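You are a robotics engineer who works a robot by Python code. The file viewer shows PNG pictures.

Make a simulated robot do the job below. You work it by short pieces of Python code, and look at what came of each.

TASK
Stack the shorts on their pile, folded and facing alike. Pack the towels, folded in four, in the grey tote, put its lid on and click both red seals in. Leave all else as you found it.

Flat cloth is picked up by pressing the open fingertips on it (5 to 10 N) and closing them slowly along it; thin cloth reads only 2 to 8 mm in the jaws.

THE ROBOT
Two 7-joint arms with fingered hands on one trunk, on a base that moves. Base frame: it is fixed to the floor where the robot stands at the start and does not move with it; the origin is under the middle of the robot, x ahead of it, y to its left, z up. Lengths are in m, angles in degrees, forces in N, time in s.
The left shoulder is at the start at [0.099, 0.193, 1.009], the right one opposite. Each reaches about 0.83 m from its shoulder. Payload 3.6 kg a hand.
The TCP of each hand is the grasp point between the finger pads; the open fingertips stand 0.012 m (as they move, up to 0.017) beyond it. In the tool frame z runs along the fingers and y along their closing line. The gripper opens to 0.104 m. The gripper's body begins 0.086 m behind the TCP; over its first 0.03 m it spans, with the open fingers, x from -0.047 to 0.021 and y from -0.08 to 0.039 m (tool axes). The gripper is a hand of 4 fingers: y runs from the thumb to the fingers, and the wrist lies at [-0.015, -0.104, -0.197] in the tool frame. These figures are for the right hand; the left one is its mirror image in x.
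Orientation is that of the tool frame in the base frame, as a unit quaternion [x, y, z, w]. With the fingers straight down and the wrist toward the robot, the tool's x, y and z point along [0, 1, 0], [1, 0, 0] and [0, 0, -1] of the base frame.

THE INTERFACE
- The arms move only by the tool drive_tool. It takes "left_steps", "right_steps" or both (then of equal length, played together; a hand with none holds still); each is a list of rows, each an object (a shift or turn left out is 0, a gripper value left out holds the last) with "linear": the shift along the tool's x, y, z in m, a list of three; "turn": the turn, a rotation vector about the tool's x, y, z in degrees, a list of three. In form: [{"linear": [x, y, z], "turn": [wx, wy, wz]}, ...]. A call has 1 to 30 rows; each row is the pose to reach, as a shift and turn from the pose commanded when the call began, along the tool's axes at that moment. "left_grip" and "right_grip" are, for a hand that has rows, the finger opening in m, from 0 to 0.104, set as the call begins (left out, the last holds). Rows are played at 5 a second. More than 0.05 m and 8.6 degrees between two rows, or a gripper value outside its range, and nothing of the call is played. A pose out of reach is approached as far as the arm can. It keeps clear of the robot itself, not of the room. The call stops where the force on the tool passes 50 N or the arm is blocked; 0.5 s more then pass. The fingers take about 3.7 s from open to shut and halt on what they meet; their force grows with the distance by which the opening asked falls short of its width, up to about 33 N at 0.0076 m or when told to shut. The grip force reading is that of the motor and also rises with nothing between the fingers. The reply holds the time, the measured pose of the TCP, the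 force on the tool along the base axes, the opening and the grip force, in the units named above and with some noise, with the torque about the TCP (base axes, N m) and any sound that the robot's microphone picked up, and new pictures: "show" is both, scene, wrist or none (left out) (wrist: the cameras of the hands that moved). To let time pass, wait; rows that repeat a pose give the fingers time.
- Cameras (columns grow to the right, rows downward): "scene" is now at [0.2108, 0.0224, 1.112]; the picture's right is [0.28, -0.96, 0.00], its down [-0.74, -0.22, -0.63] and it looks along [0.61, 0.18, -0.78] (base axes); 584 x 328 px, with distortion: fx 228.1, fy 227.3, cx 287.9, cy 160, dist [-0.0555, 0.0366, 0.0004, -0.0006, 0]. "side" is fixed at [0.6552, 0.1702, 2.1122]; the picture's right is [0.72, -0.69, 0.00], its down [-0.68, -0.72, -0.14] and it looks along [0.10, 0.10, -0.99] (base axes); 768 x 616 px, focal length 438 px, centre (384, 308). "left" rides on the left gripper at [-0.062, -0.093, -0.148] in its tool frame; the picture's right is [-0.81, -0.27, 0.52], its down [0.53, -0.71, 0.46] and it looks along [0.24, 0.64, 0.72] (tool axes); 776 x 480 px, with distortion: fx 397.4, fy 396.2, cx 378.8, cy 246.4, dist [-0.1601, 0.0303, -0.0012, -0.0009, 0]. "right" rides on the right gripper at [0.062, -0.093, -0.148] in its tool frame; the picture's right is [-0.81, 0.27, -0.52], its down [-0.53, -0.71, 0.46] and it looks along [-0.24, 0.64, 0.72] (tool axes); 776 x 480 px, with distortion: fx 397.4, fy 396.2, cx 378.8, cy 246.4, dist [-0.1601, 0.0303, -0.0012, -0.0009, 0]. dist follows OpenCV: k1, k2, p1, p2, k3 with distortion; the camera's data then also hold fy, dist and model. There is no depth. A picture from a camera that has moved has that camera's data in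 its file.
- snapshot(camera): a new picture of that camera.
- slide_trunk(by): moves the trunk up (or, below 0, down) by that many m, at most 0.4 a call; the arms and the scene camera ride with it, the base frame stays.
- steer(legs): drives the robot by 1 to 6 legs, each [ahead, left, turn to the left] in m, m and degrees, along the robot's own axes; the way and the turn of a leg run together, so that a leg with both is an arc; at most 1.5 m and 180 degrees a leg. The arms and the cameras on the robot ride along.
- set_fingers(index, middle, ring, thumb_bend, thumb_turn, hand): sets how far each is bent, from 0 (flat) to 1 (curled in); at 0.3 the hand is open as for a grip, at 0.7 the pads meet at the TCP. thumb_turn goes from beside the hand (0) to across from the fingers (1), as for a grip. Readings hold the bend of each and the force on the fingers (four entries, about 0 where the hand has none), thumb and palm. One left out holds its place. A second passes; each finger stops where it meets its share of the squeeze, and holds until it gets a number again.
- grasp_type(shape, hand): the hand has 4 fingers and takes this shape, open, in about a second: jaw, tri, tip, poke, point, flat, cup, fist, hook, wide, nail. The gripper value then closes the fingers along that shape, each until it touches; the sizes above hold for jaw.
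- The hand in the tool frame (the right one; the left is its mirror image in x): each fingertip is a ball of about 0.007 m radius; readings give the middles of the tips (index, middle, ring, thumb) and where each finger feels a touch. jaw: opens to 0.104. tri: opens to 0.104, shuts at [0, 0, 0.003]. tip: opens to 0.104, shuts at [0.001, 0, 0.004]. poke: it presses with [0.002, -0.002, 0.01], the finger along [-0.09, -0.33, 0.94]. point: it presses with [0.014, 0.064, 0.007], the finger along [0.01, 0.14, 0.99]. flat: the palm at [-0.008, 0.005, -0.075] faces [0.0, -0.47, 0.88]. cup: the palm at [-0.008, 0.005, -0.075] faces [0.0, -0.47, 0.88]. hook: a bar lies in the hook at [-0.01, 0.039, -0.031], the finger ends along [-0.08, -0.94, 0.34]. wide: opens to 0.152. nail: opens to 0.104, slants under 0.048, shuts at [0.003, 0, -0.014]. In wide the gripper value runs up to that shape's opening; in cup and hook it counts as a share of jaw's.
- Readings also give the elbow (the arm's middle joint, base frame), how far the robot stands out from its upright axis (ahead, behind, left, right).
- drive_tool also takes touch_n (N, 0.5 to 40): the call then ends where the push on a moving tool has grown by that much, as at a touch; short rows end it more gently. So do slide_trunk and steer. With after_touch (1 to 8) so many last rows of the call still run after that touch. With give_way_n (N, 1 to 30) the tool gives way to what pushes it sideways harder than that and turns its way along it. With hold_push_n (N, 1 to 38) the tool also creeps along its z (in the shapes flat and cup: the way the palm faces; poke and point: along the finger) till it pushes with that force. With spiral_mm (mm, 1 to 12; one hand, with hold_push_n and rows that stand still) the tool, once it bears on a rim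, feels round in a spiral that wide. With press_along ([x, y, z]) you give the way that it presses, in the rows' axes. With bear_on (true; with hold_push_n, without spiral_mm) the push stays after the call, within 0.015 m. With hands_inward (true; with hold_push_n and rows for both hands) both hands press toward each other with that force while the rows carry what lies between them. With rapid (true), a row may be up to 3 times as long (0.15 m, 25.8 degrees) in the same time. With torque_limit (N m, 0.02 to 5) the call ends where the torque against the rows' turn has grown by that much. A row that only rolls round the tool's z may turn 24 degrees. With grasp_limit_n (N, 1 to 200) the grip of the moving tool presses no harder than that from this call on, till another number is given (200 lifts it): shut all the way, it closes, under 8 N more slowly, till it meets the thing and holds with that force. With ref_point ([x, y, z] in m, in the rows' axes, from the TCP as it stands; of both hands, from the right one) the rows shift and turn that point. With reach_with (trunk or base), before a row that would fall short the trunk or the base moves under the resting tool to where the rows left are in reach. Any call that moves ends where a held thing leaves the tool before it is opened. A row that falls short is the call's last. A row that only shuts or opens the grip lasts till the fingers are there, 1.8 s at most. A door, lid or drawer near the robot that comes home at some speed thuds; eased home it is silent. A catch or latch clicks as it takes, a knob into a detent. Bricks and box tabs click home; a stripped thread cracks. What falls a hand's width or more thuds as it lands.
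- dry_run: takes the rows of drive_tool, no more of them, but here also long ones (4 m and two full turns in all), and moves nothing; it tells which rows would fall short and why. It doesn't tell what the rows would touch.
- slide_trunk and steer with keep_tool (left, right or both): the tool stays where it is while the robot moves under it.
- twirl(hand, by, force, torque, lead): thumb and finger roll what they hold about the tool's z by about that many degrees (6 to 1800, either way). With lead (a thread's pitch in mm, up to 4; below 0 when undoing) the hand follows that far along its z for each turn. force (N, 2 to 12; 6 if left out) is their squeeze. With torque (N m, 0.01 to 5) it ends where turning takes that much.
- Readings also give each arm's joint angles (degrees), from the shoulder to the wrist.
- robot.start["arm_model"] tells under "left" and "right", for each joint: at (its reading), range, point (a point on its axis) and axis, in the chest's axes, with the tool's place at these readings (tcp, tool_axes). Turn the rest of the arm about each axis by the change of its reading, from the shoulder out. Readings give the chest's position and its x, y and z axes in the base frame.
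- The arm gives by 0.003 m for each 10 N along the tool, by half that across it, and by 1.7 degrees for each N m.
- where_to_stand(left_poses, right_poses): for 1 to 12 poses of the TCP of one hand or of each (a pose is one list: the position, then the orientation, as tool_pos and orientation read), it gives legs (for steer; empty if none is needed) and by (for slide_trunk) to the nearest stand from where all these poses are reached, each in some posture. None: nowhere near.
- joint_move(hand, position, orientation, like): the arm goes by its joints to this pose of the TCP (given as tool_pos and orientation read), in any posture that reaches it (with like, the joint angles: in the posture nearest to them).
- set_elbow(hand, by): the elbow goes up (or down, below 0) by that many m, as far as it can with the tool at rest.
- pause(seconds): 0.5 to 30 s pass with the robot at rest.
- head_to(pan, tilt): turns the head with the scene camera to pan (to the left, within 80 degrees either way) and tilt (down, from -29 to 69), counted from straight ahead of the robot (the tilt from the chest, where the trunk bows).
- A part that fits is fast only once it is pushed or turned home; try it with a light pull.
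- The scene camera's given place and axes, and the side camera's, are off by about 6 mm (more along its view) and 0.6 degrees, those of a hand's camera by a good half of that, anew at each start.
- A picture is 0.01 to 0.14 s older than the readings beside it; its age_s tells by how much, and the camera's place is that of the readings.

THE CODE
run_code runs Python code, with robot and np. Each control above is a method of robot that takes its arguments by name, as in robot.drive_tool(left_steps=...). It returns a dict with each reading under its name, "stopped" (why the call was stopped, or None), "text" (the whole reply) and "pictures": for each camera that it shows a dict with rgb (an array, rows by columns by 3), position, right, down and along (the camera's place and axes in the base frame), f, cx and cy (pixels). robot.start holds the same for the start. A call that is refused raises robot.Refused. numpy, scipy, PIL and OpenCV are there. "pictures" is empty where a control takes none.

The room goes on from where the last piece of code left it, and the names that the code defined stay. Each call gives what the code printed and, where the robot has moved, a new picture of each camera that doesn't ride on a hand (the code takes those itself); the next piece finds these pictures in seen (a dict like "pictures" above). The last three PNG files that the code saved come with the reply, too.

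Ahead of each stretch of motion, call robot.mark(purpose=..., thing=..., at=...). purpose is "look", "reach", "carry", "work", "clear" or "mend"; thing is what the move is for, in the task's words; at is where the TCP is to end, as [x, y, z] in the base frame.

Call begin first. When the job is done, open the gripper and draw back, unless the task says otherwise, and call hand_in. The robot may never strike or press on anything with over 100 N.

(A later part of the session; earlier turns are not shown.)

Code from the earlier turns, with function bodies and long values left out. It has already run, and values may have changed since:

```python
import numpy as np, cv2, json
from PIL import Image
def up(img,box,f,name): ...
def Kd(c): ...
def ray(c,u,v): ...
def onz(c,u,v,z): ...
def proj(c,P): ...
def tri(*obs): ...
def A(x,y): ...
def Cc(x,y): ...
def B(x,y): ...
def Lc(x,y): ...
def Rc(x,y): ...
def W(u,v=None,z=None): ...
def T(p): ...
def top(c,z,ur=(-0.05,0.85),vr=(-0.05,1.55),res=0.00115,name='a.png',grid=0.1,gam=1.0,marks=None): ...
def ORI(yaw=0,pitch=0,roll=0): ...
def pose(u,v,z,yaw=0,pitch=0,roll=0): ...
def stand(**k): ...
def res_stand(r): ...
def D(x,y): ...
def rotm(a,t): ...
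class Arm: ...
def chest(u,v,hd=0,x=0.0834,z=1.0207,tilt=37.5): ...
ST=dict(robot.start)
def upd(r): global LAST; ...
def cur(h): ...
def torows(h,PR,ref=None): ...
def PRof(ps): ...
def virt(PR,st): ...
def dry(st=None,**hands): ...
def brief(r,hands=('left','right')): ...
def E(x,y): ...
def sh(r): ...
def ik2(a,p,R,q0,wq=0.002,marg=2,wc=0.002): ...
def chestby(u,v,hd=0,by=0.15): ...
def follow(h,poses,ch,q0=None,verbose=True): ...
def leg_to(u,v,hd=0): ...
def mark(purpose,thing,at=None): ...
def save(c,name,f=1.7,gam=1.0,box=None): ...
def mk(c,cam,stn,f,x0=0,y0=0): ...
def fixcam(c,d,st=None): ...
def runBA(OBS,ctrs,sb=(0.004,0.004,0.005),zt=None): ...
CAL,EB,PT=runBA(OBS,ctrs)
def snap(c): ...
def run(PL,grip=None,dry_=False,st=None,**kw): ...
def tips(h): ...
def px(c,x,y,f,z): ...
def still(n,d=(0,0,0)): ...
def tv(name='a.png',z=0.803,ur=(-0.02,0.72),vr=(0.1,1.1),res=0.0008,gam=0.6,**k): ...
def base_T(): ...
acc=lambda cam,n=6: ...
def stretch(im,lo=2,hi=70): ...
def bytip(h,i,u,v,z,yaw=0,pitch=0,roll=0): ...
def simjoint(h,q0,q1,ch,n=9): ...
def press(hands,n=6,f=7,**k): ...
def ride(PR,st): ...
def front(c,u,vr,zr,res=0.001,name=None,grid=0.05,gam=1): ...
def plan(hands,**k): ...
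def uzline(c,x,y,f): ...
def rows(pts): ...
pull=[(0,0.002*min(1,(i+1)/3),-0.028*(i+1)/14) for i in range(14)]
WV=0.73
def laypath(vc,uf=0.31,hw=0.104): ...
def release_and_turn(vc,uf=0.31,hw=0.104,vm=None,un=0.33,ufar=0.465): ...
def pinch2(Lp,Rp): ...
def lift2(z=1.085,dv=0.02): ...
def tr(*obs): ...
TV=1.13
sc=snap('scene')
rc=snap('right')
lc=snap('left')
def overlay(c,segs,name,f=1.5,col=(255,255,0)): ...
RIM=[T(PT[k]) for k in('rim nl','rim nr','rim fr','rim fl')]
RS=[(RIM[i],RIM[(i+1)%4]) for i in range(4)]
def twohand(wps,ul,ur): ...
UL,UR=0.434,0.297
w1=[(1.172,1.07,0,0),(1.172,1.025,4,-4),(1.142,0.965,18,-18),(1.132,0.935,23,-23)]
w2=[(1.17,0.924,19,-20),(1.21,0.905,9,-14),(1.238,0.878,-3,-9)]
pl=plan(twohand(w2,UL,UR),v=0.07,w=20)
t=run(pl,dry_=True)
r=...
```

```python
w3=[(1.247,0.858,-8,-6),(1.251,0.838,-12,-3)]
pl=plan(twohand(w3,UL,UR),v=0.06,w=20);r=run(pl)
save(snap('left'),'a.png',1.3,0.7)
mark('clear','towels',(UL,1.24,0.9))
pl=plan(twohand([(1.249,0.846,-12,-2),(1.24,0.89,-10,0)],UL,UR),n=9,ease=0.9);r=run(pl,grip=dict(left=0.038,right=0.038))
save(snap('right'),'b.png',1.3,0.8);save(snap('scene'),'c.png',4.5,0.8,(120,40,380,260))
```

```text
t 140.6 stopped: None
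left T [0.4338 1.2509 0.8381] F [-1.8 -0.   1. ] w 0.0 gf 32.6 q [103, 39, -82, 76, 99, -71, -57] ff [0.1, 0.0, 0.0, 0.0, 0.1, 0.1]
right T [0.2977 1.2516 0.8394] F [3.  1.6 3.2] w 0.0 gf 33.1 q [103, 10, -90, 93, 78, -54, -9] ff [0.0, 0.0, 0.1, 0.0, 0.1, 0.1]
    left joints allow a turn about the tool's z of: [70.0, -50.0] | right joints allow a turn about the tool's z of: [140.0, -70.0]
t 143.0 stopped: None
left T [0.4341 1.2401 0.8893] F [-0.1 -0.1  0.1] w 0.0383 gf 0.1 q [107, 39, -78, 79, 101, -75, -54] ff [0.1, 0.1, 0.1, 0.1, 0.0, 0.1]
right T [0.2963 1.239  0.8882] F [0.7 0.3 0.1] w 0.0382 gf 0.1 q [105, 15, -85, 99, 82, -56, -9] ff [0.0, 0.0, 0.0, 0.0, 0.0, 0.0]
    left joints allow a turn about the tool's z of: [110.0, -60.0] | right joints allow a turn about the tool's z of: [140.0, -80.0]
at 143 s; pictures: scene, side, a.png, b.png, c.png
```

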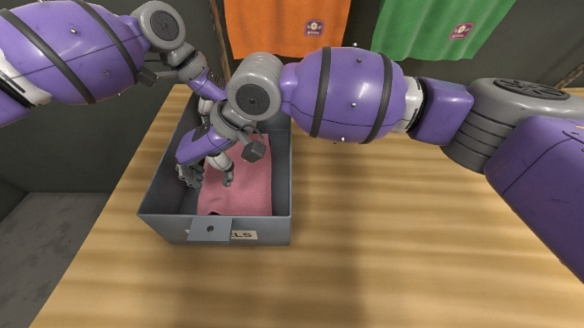

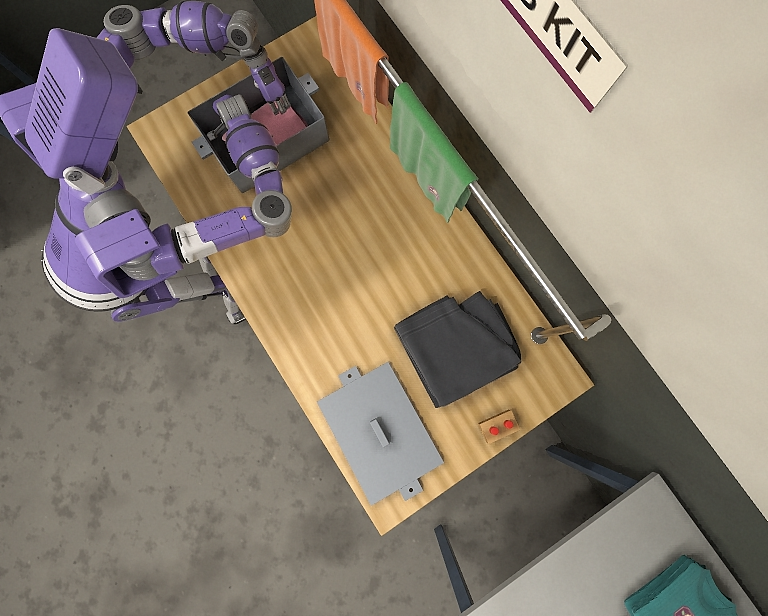

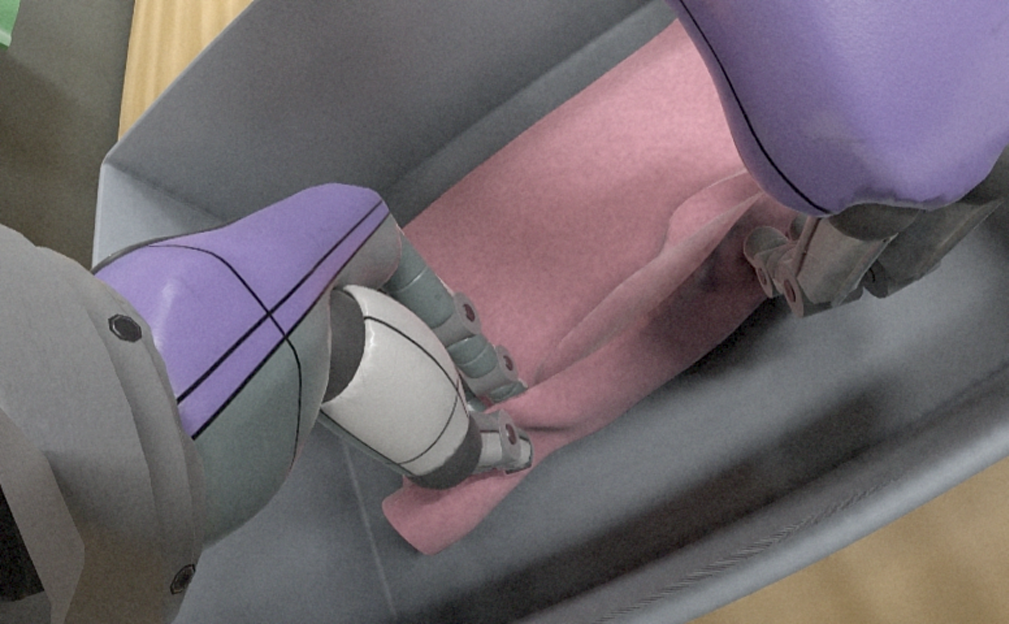

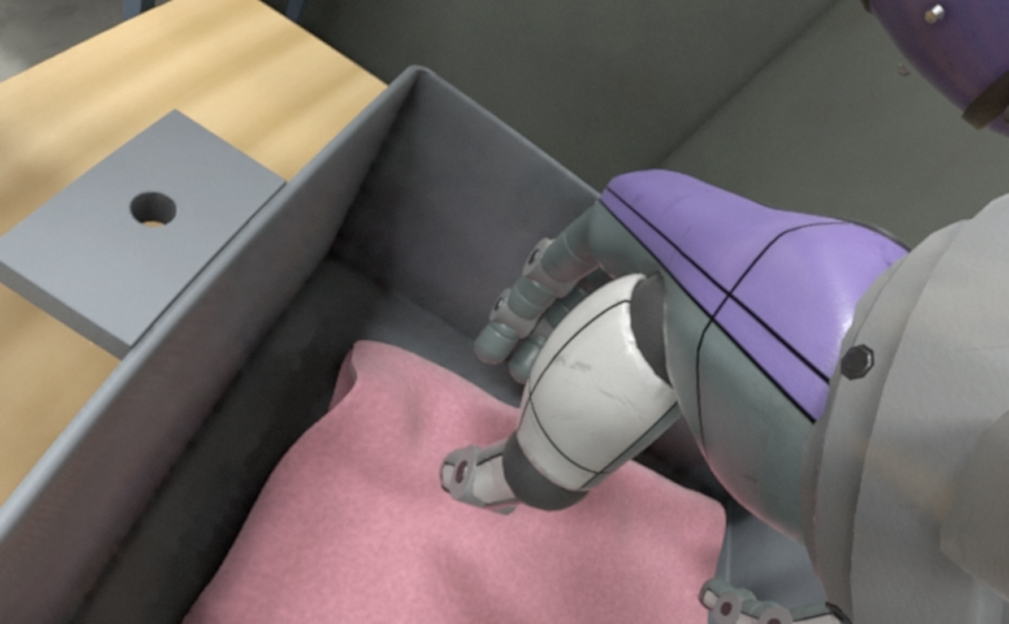

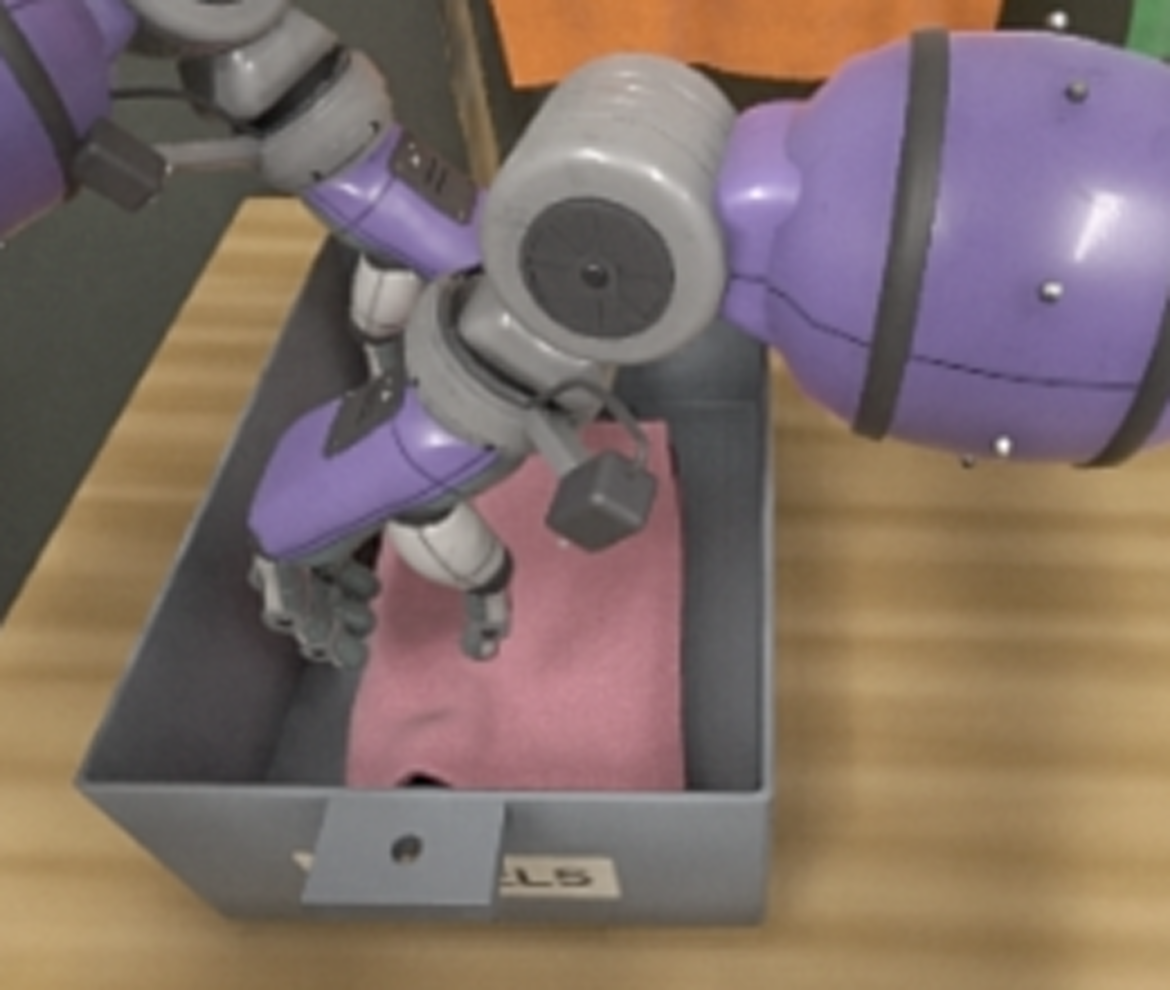

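```python
lc=snap('left');rc=snap('right');save(lc,'a.png',1.3,0.7)
VC=1.098
Lp=[(0.436,1.228,0.99,-84,0),(0.48,1.215,1.06,-35,16),(0.53,VC+0.1,1.15,0,52),(0.585,VC+0.1,1.221,0,88)]
Rp=[(0.30,1.19,0.99,84,3),(0.40,1.05,1.06,35,18),(0.53,VC-0.1,1.15,0,52),(0.585,VC-0.1,1.221,0,88)]
pl=plan(dict(left=Lp,right=Rp),v=0.2,w=38,ease=0.15)
print(len(pl['left']))
def runlong(pl,grip=None,**kw):
    n=len(next(iter(pl.values())));k=int(np.ceil(n/30));cuts=np.linspace(0,n,k+1).round().astype(int)
    for a,b in zip(cuts,cuts[1:]):
        r=run({h:PR[a:b] for h,PR in pl.items()},grip=grip,**kw);grip=None
        if r['stopped']: break
    return r
def drylong(pl):
    n=len(next(iter(pl.values())));idx=sorted(set(list(range(0,n,2 if n>30 else 1))+[n-1]));return run({h:[PR[i] for i in idx] for h,PR in pl.items()},dry_=True)
print(drylong(pl))
o=follow('left',pl['left'][::4]+pl['left'][-1:],chestby(*base_T()));o2=follow('right',pl['right'][::4]+pl['right'][-1:],chestby(*base_T()))
```

```text
26
every row is in reach
l [0.434 1.237 0.919] err 0.000 0.0 [108, 40, -77, 79, 104, -76, -53] elbow [0.2  1.47 1.11] sw 0.500
l [0.438 1.226 1.001] err 0.000 0.0 [112, 44, -71, 83, 109, -74, -44] elbow [0.19 1.49 1.13] sw 0.488
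l [0.458 1.22  1.035] err 0.000 0.0 [113, 50, -70, 94, 97, -60, -14] elbow [0.17 1.51 1.14] sw 0.451
l [0.486 1.213 1.07 ] err 0.000 0.0 [111, 50, -65, 106, 65, -58, 28] elbow [0.17 1.51 1.13] sw 0.408
l [0.512 1.201 1.12 ] err 0.000 0.0 [105, 43, -62, 116, 23, -72, 61] elbow [0.19 1.48 1.11] sw 0.369
l [0.542 1.198 1.167] err 0.000 0.0 [101, 37, -63, 113, -9, -71, 72] elbow [0.21 1.46 1.08] sw 0.379
l [0.576 1.198 1.21 ] err 0.000 0.0 [99, 34, -66, 102, -40, -60, 90] elbow [0.21 1.44 1.07] sw 0.425
l [0.585 1.198 1.221] err 0.000 0.0 [98, 33, -66, 97, -50, -57, 97] elbow [0.21 1.44 1.07] sw 0.442
r [0.297 1.228 0.918] err 0.000 0.0 [107, 17, -83, 102, 84, -58, -7] elbow [0.25 0.84 1.09] sw 0.424
r [0.303 1.176 1.001] err 0.000 0.0 [113, 28, -76, 112, 88, -61, 2] elbow [0.23 0.78 1.13] sw 0.385
r [0.348 1.1   1.035] err 0.000 0.0 [113, 43, -71, 121, 76, -60, 23] elbow [0.19 0.71 1.13] sw 0.347
r [0.416 1.04  1.07 ] err 0.000 0.0 [111, 48, -66, 123, 54, -65, 47] elbow [0.17 0.69 1.13] sw 0.338
r [0.493 1.005 1.12 ] err 0.000 0.0 [108, 43, -66, 120, 22, -74, 66] elbow [0.19 0.71 1.12] sw 0.352
r [0.546 0.998 1.167] err 0.000 0.0 [105, 38, -68, 112, -8, -71, 75] elbow [0.21 0.74 1.1 ] sw 0.385
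r [0.579 0.998 1.21 ] err 0.000 0.0 [102, 34, -71, 100, -39, -61, 93] elbow [0.21 0.75 1.08] sw 0.429
r [0.585 0.998 1.221] err 0.000 0.0 [102, 34, -71, 96, -49, -59, 100] elbow [0.21 0.75 1.08] sw 0.444
at 143 s; pictures: scene, side, a.png
```

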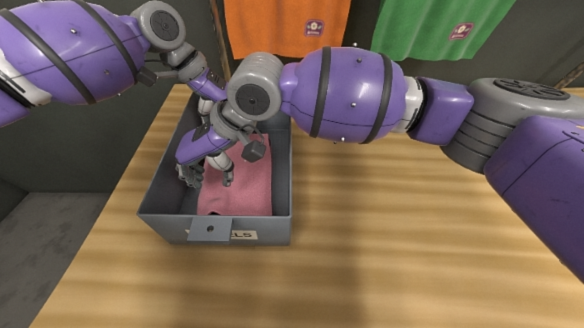

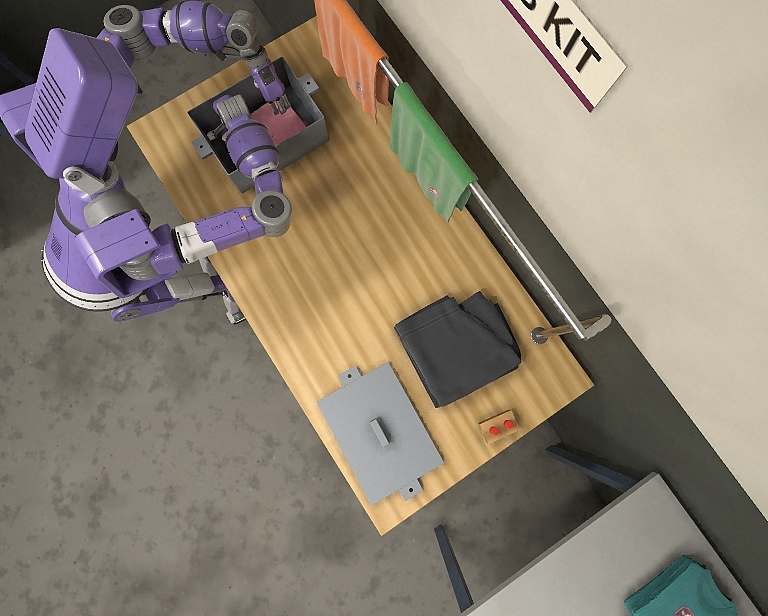

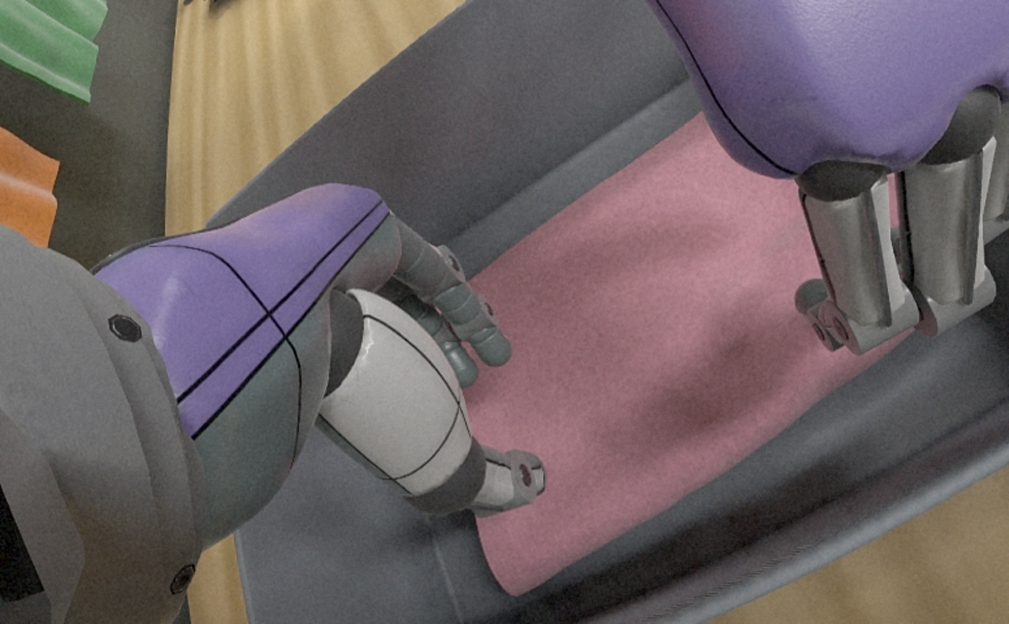

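```python
mark('reach','towels',(0.643,VC+0.1,1.221))
r=runlong(pl,grip=dict(left=0.048,right=0.048))
P4={c:snap(c) for c in('left','right')}
save(P4['left'],'a.png',1.3);save(P4['right'],'b.png',1.3)
sd=acc('side',3);sc=acc('scene',3)
Image.fromarray(np.hstack([top(sd,0.82,(0.17,0.58),(1.05,1.38),0.0006,None,0.05,0.8),top(sc,0.82,(0.17,0.58),(1.05,1.38),0.0006,None,0.05,0.8)])).save('c.png')
```

```text
t 148.8 stopped: None
left T [0.5849 1.1992 1.2209] F [-0.4 -0.4  0.5] w 0.0473 gf 0.1 q [106, 36, -77, 97, -46, -62, 103] ff [0.1, 0.0, 0.0, 0.1, 0.1, 0.0]
right T [0.5851 0.9966 1.2209] F [ 0.6  0.3 -0.3] w 0.0463 gf 0.1 q [104, 34, -74, 96, -48, -60, 101] ff [0.0, 0.1, 0.0, 0.1, 0.0, 0.1]
    left joints allow a turn about the tool's z of: [110.0, -170.0] | right joints allow a turn about the tool's z of: [170.0, -110.0]
at 149 s; pictures: scene, side, a.png, b.png, c.png
```

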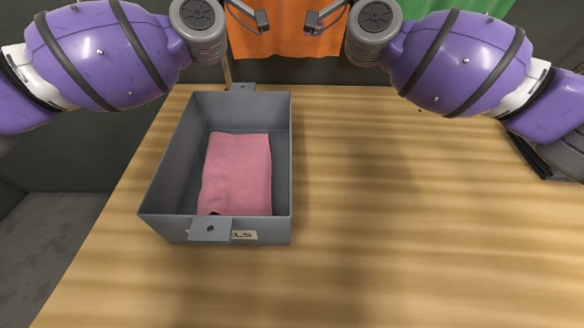

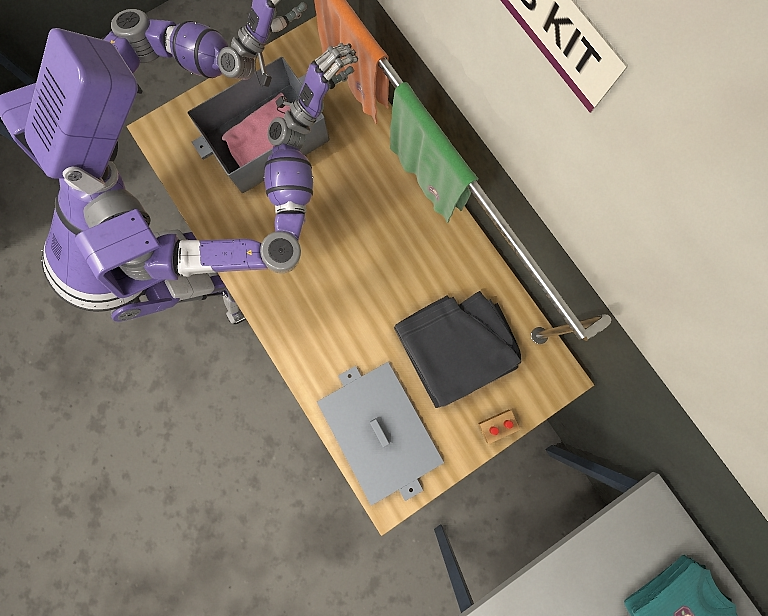

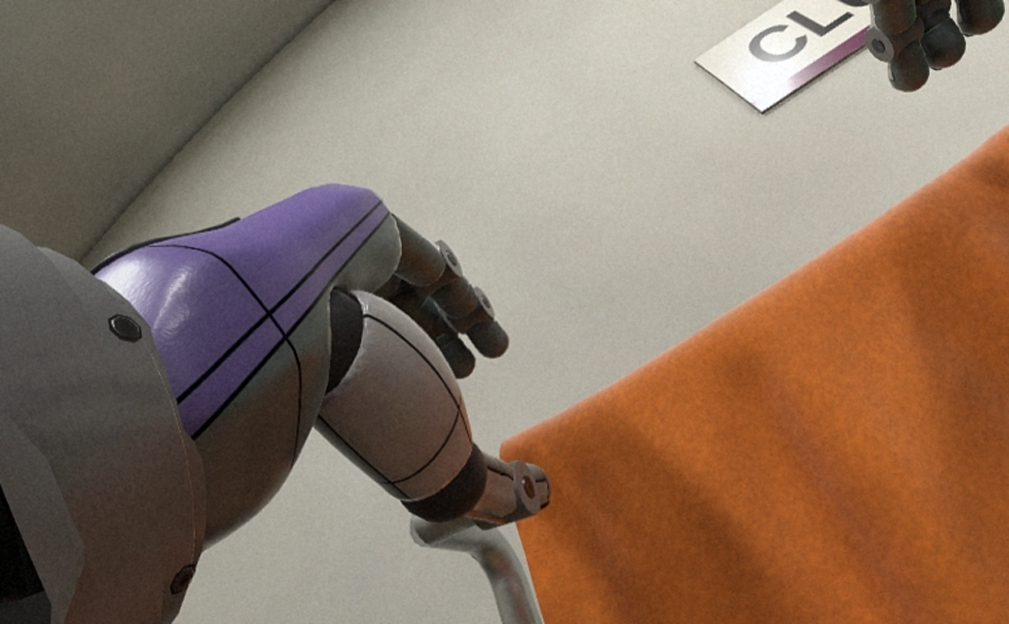

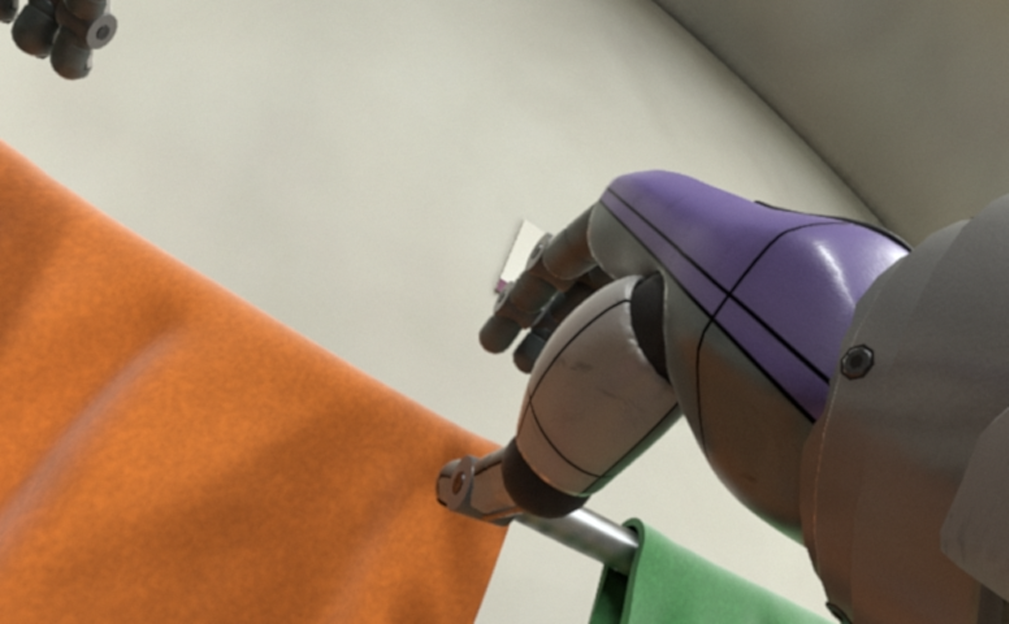

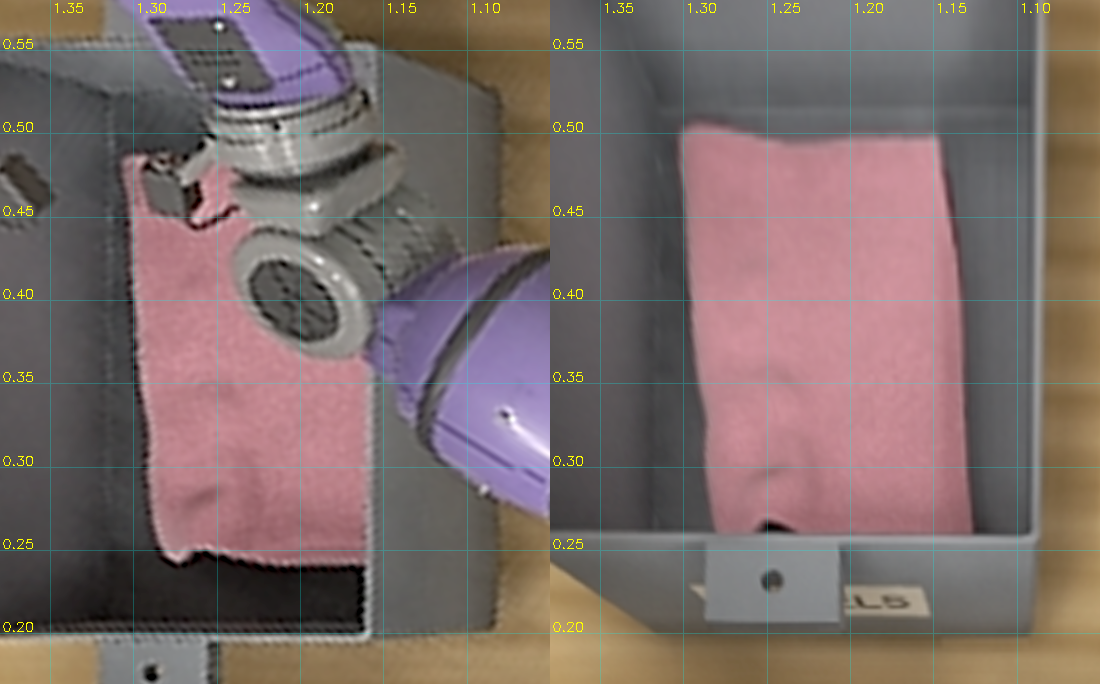

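```python
for name,c,f,pts in [('L towel',P4['left'],1.3,[(503,443),(600,391),(800,267)]),('R towel',P4['right'],1.3,[(100,211),(300,335),(480,437)]),('R rail',P4['right'],1.3,[(600,514),(560,541)])]:
    for p in pts:
        o,n,v=uzline(c,*p,f);print(name,round(v,3),round(float(n@(o-np.array([0.644,1.221]))),4),n.round(2))
print('edges',uzline(P4['left'],520,530,1.3)[2],uzline(P4['right'],508,527,1.3)[2])
def take_from_rail(vc,ul=0.6425,ur=0.6415):
    Lp=[(ul,vc+0.1,1.2215,0,90)];Rp=[(ur,vc-0.1,1.222,0,90)]
    r=run(plan(dict(left=Lp,right=Rp),v=0.07))
    mark('work','towels',(0.615,vc+0.1,1.222))
    r=upd(robot.drive_tool(left_steps=still(3),right_steps=still(3),left_grip=0,right_grip=0,grasp_limit_n=8));brief(r);print(tips('left'),tips('right'))
    if min(ST['left_gripper_width'],ST['right_gripper_width'])<0.008: print('check');return
    r=upd(robot.drive_tool(left_steps=rows(pull),right_steps=rows(pull)));brief(r)
take_from_rail(VC,0.6445,0.644)
P4={c:snap(c) for c in('left','right')}
save(P4['left'],'a.png',1.3,0.8);save(P4['right'],'b.png',1.3,0.8)
```

```text
L towel 1.227 0.0128 [-0.45  0.89]
L towel 1.174 0.0115 [-0.44  0.9 ]
L towel 1.071 0.0126 [-0.45  0.89]
R towel 1.171 0.0148 [-0.45  0.89]
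R towel 1.07 0.0155 [-0.45  0.89]
R towel 0.973 0.0169 [-0.46  0.89]
R rail 0.895 0.0124 [-0.44  0.9 ]
R rail 0.915 -0.0087 [-0.35  0.93]
edges 1.2328545540744817 0.9449566101631847
t 150.5 stopped: None
left T [0.6451 1.1982 1.2222] F [-0.5 -0.9  0.1] w 0.0473 gf 0.0 q [108, 28, -78, 77, -54, -55, 115] ff [0.0, 0.0, 0.1, 0.0, 0.0, 0.0]
right T [0.6433 0.9989 1.2219] F [0.3 0.5 0.2] w 0.0463 gf 0.0 q [107, 27, -75, 77, -56, -54, 113] ff [0.0, 0.0, 0.1, 0.0, 0.0, 0.0]
    left joints allow a turn about the tool's z of: [320.0, -170.0] | right joints allow a turn about the tool's z of: [170.0, -320.0]
t 152.8 stopped: None
left T [0.6435 1.1983 1.2242] F [-1.6 -1.   2.8] w 0.0193 gf 8.0 q [109, 28, -78, 78, -54, -55, 114] ff [0.0, 0.0, 0.0, 0.0, 0.1, 0.1]
right T [0.6422 0.9987 1.2241] F [-0.8  0.9  4. ] w 0.0175 gf 7.9 q [107, 27, -75, 77, -56, -53, 113] ff [0.1, 0.0, 0.0, 0.0, 0.0, 0.1]
    left joints allow a turn about the tool's z of: [320.0, -170.0] | right joints allow a turn about the tool's z of: [170.0, -320.0]
[[0.6489 1.1925 1.2391]
 [0.6472 1.2097 1.2407]
 [0.6444 1.2252 1.2375]
 [0.6479 1.1984 1.1993]] [[0.6474 1.0053 1.2395]
 [0.647  0.9879 1.2409]
 [0.6445 0.971  1.2399]
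 [0.6463 0.9993 1.199 ]]
t 156.1 stopped: None
left T [0.6175 1.1978 1.2236] F [-0.2 -0.7  0.3] w 0.0056 gf 7.6 q [108, 32, -78, 86, -51, -59, 110] ff [0.1, 0.0, 0.1, 0.0, 0.1, 0.0]
right T [0.6164 0.9983 1.2241] F [0.5 0.5 0.3] w 0.0081 gf 8.2 q [105, 30, -74, 86, -53, -56, 108] ff [0.0, 0.0, 0.0, 0.1, 0.0, 0.0]
    left joints allow a turn about the tool's z of: [150.0, -170.0] | right joints allow a turn about the tool's z of: [170.0, -150.0]
at 156 s; pictures: scene, side, a.png, b.png
```

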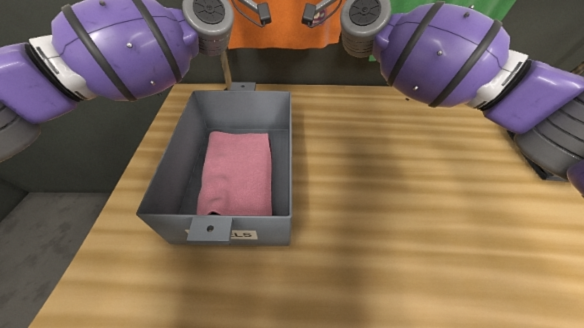

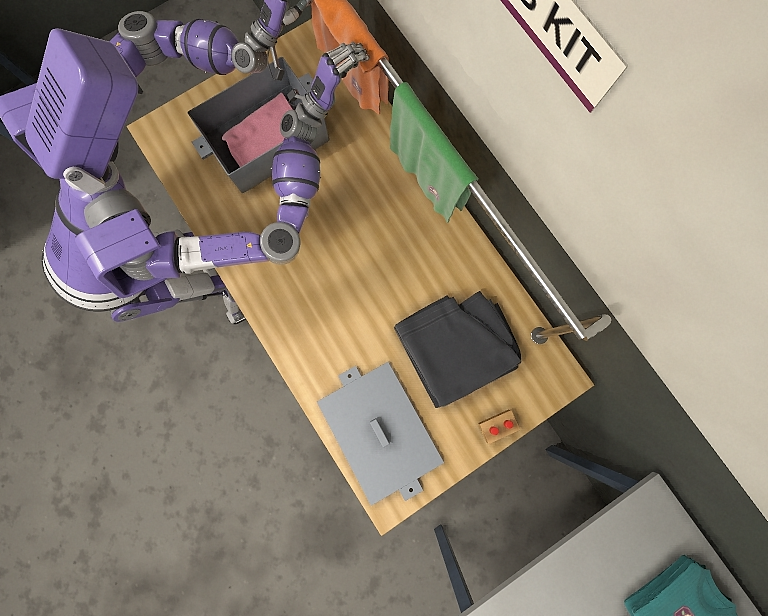

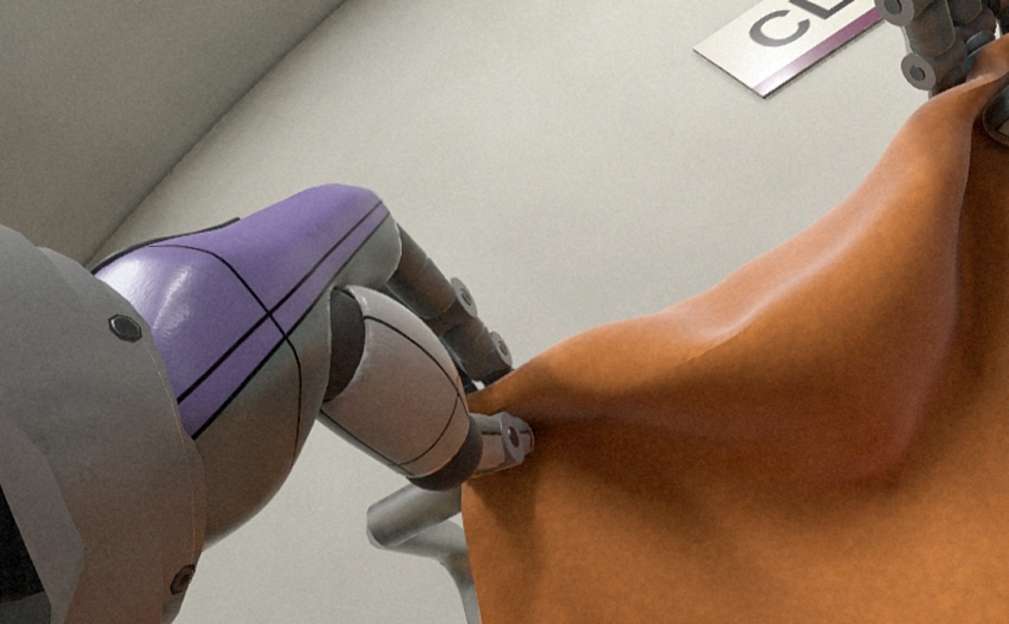

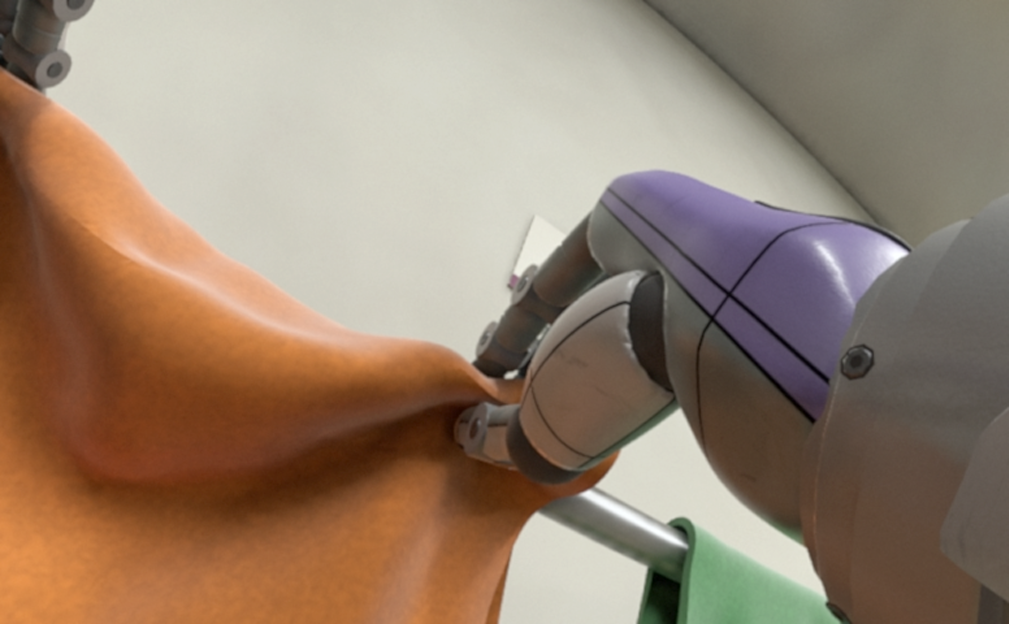

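```python
def pull_off(vc,g=16):
    Lp=[(0.56,vc+0.103,1.235,0,80),(0.465,vc+0.104,1.225,0,58)];Rp=[(0.56,vc-0.103,1.235,0,80),(0.465,vc-0.104,1.225,0,58)]
    pl=plan(dict(left=Lp,right=Rp),v=0.075,w=25,ease=0.7)
    t=run(pl,dry_=True);print(len(pl['left']),t)
    if t.startswith('every'):
        mark('carry','towels',Lp[-1])
        r=run(pl,grip=dict(left=0,right=0),grasp_limit_n=g)
        save(snap('left'),'a.png',1.3,0.8);save(snap('right'),'b.png',1.3,0.8)
pull_off(VC)
```

```text
14 every row is in reach
t 160.6 stopped: None
left T [0.4644 1.2024 1.2247] F [-0.3 -0.7 -0.1] w 0.0 gf 16.0 q [118, 45, -70, 129, 8, -84, 75] ff [0.1, 0.0, 0.0, 0.0, 0.0, 0.0]
right T [0.4646 0.994  1.2244] F [ 0.2  0.7 -0.4] w 0.0022 gf 15.8 q [116, 44, -67, 128, 8, -84, 73] ff [0.1, 0.1, 0.0, 0.0, 0.1, 0.1]
    left joints allow a turn about the tool's z of: [260.0, -40.0] | right joints allow a turn about the tool's z of: [40.0, -260.0]
at 161 s; pictures: scene, side, a.png, b.png
```

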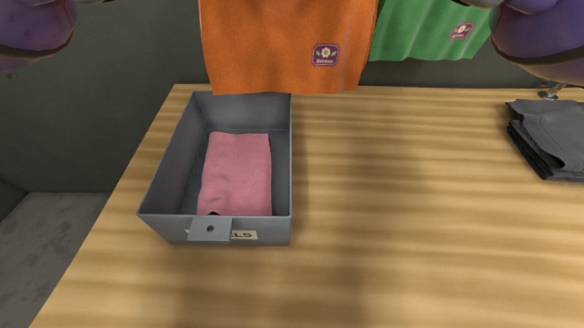

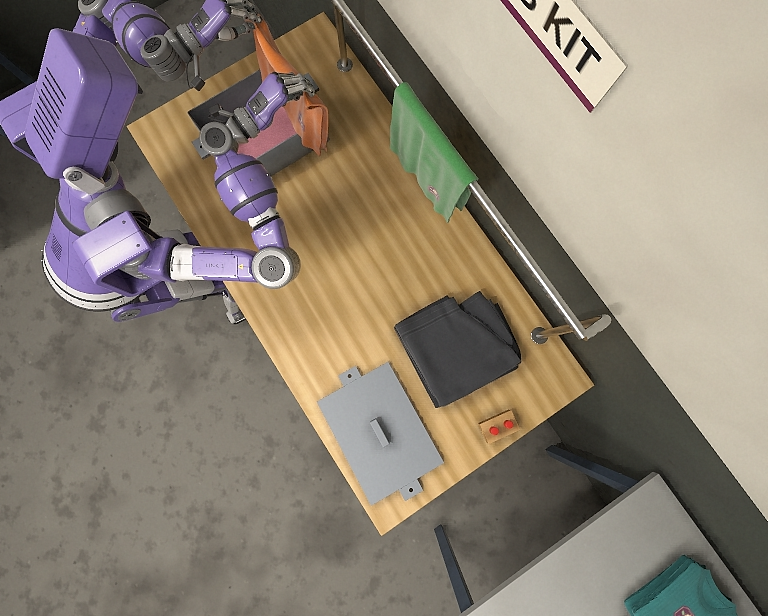

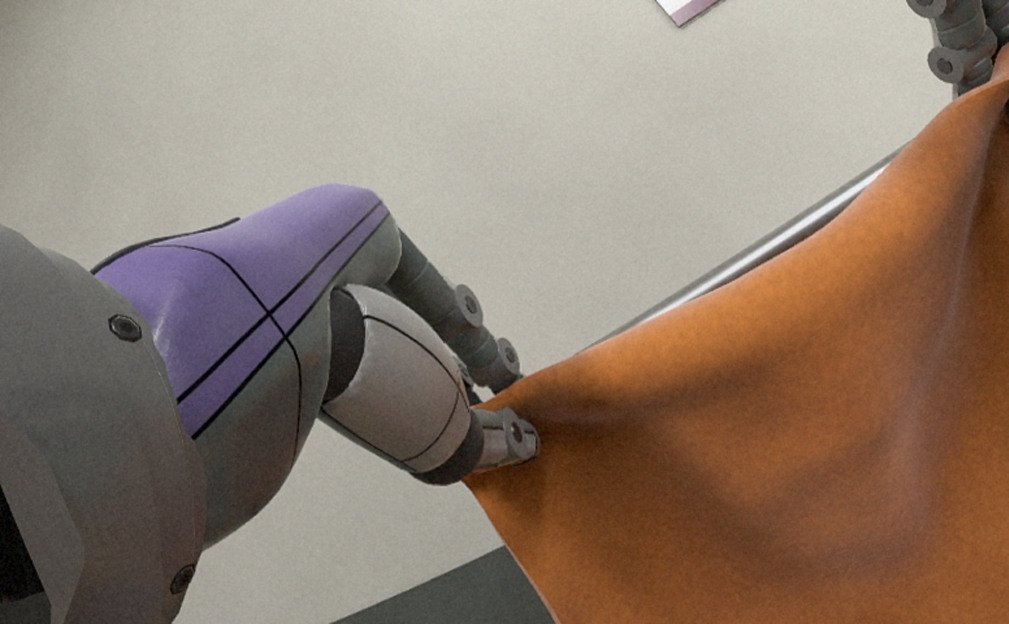

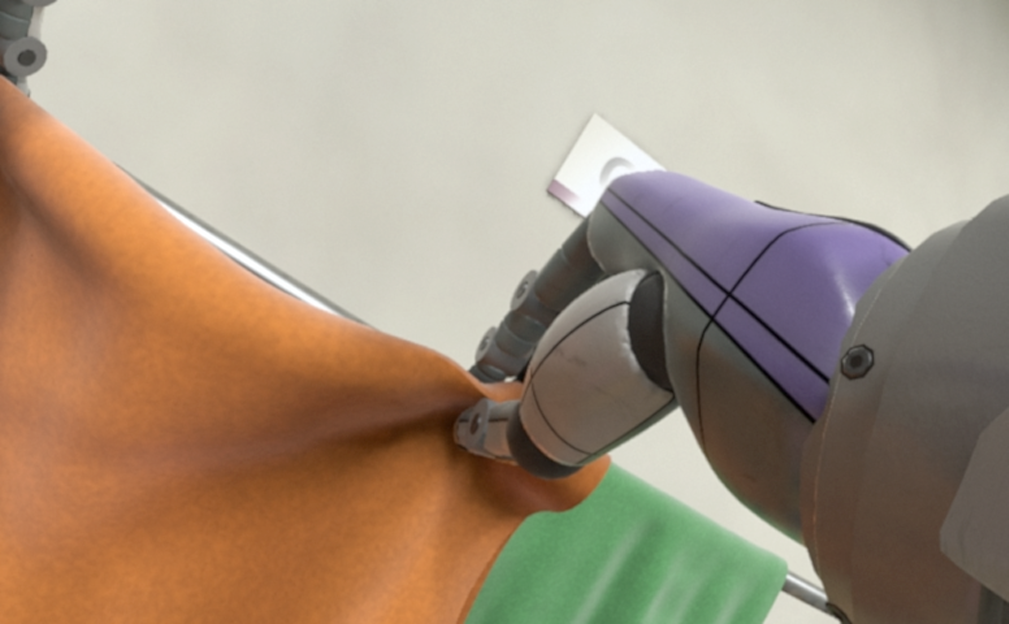

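```python
mark('carry','towels',(0.31,WV+0.104,0.83))
r=upd(robot.steer(legs=[leg_to(-0.135,WV,0)]));brief(r);print(base_T())
save(snap('scene'),'c.png',2)
sc=snap('scene');hh=cv2.cvtColor(sc['rgb'],cv2.COLOR_RGB2HSV)
pl=plan(laypath(WV),v=0.115,w=25);t=run(pl,dry_=True);print(len(pl['left']),t)
```

```text
t 164.8 stopped: None
left T [0.4526 0.8364 1.2248] F [-0.6 -0.9  0. ] w 0.0 gf 15.9 q [118, 45, -70, 129, 8, -84, 75] ff [0.1, 0.0, 0.1, 0.0, 0.1, 0.0]
right T [0.4534 0.6284 1.2246] F [ 0.4  1.  -0.3] w 0.0022 gf 16.0 q [116, 44, -67, 128, 8, -84, 73] ff [0.0, 0.0, 0.0, 0.0, 0.0, 0.0]
[-0.135932    0.7318451  -0.16596714]
28 every row is in reach
at 165 s; pictures: scene, side, c.png
```

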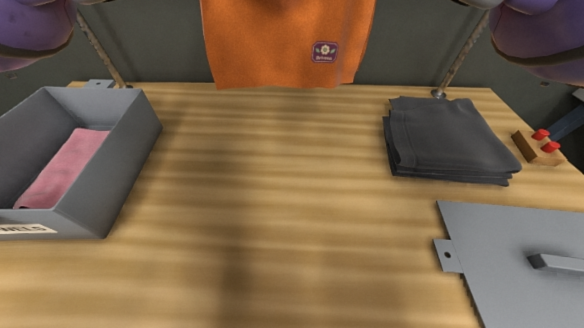

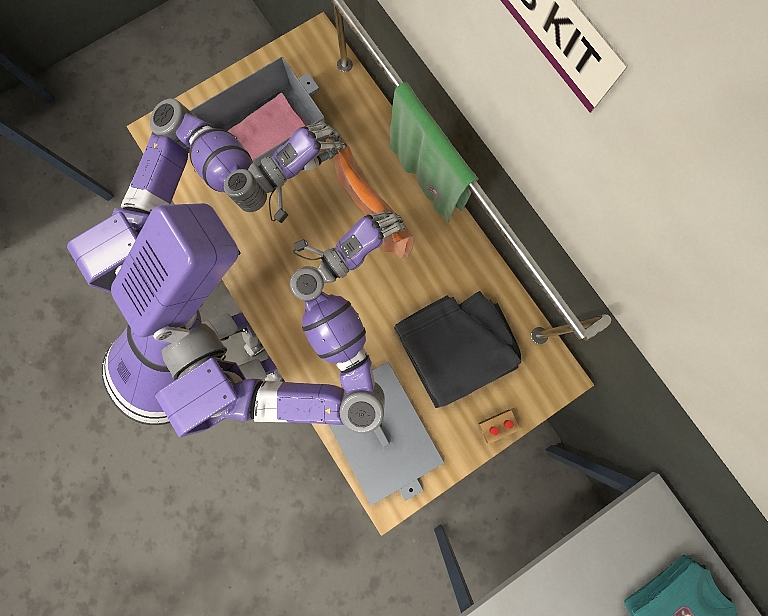

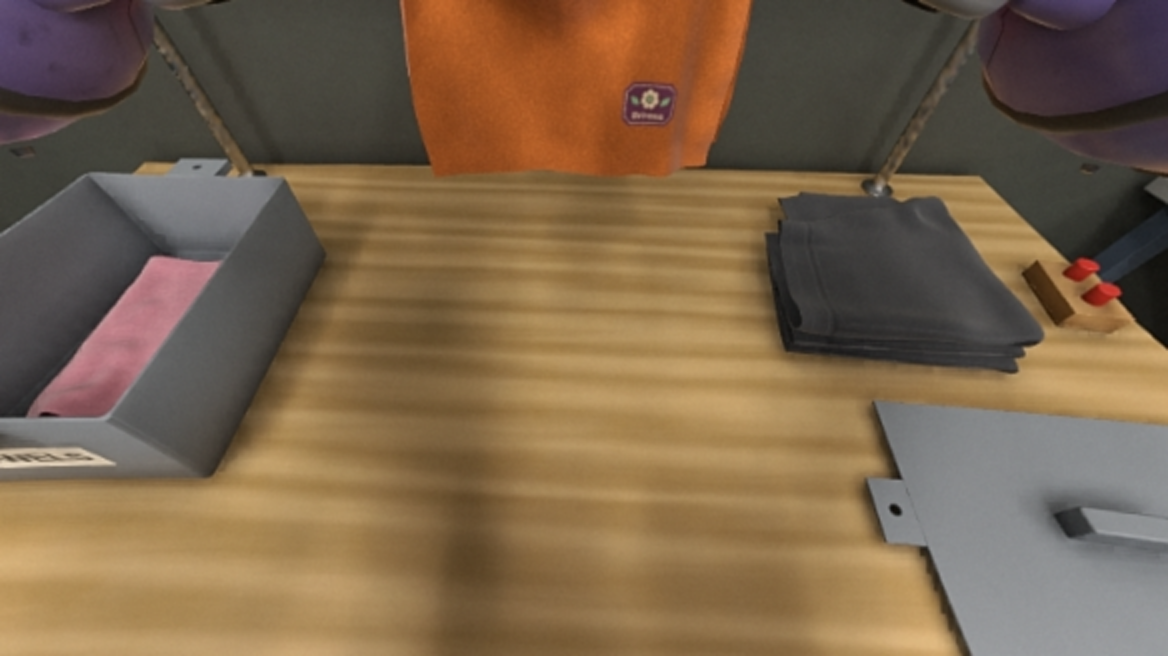

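```python
r=run(pl)
tv('a.png',ur=(0.2,0.72),vr=(0.45,1.05),res=0.0006,gam=1)
save(snap('scene'),'b.png',4,1,(140,60,440,260));save(snap('right'),'c.png',1.3)
```

```text
t 172.1 stopped: None
left T [0.3095 0.8335 0.8301] F [-0.1 -0.4  0.1] w 0.0 gf 15.9 q [80, 48, -93, 136, -10, -89, 92] ff [0.1, 0.0, 0.1, 0.1, 0.1, 0.0]
right T [0.3102 0.6254 0.8295] F [ 0.8  0.6 -0.1] w 0.002 gf 15.8 q [77, 48, -89, 136, -11, -88, 90] ff [0.1, 0.0, 0.0, 0.0, 0.0, 0.0]
    left joints allow a turn about the tool's z of: [90.0, -80.0] | right joints allow a turn about the tool's z of: [80.0, -90.0]
at 172 s; pictures: scene, side, a.png, b.png, c.png
```

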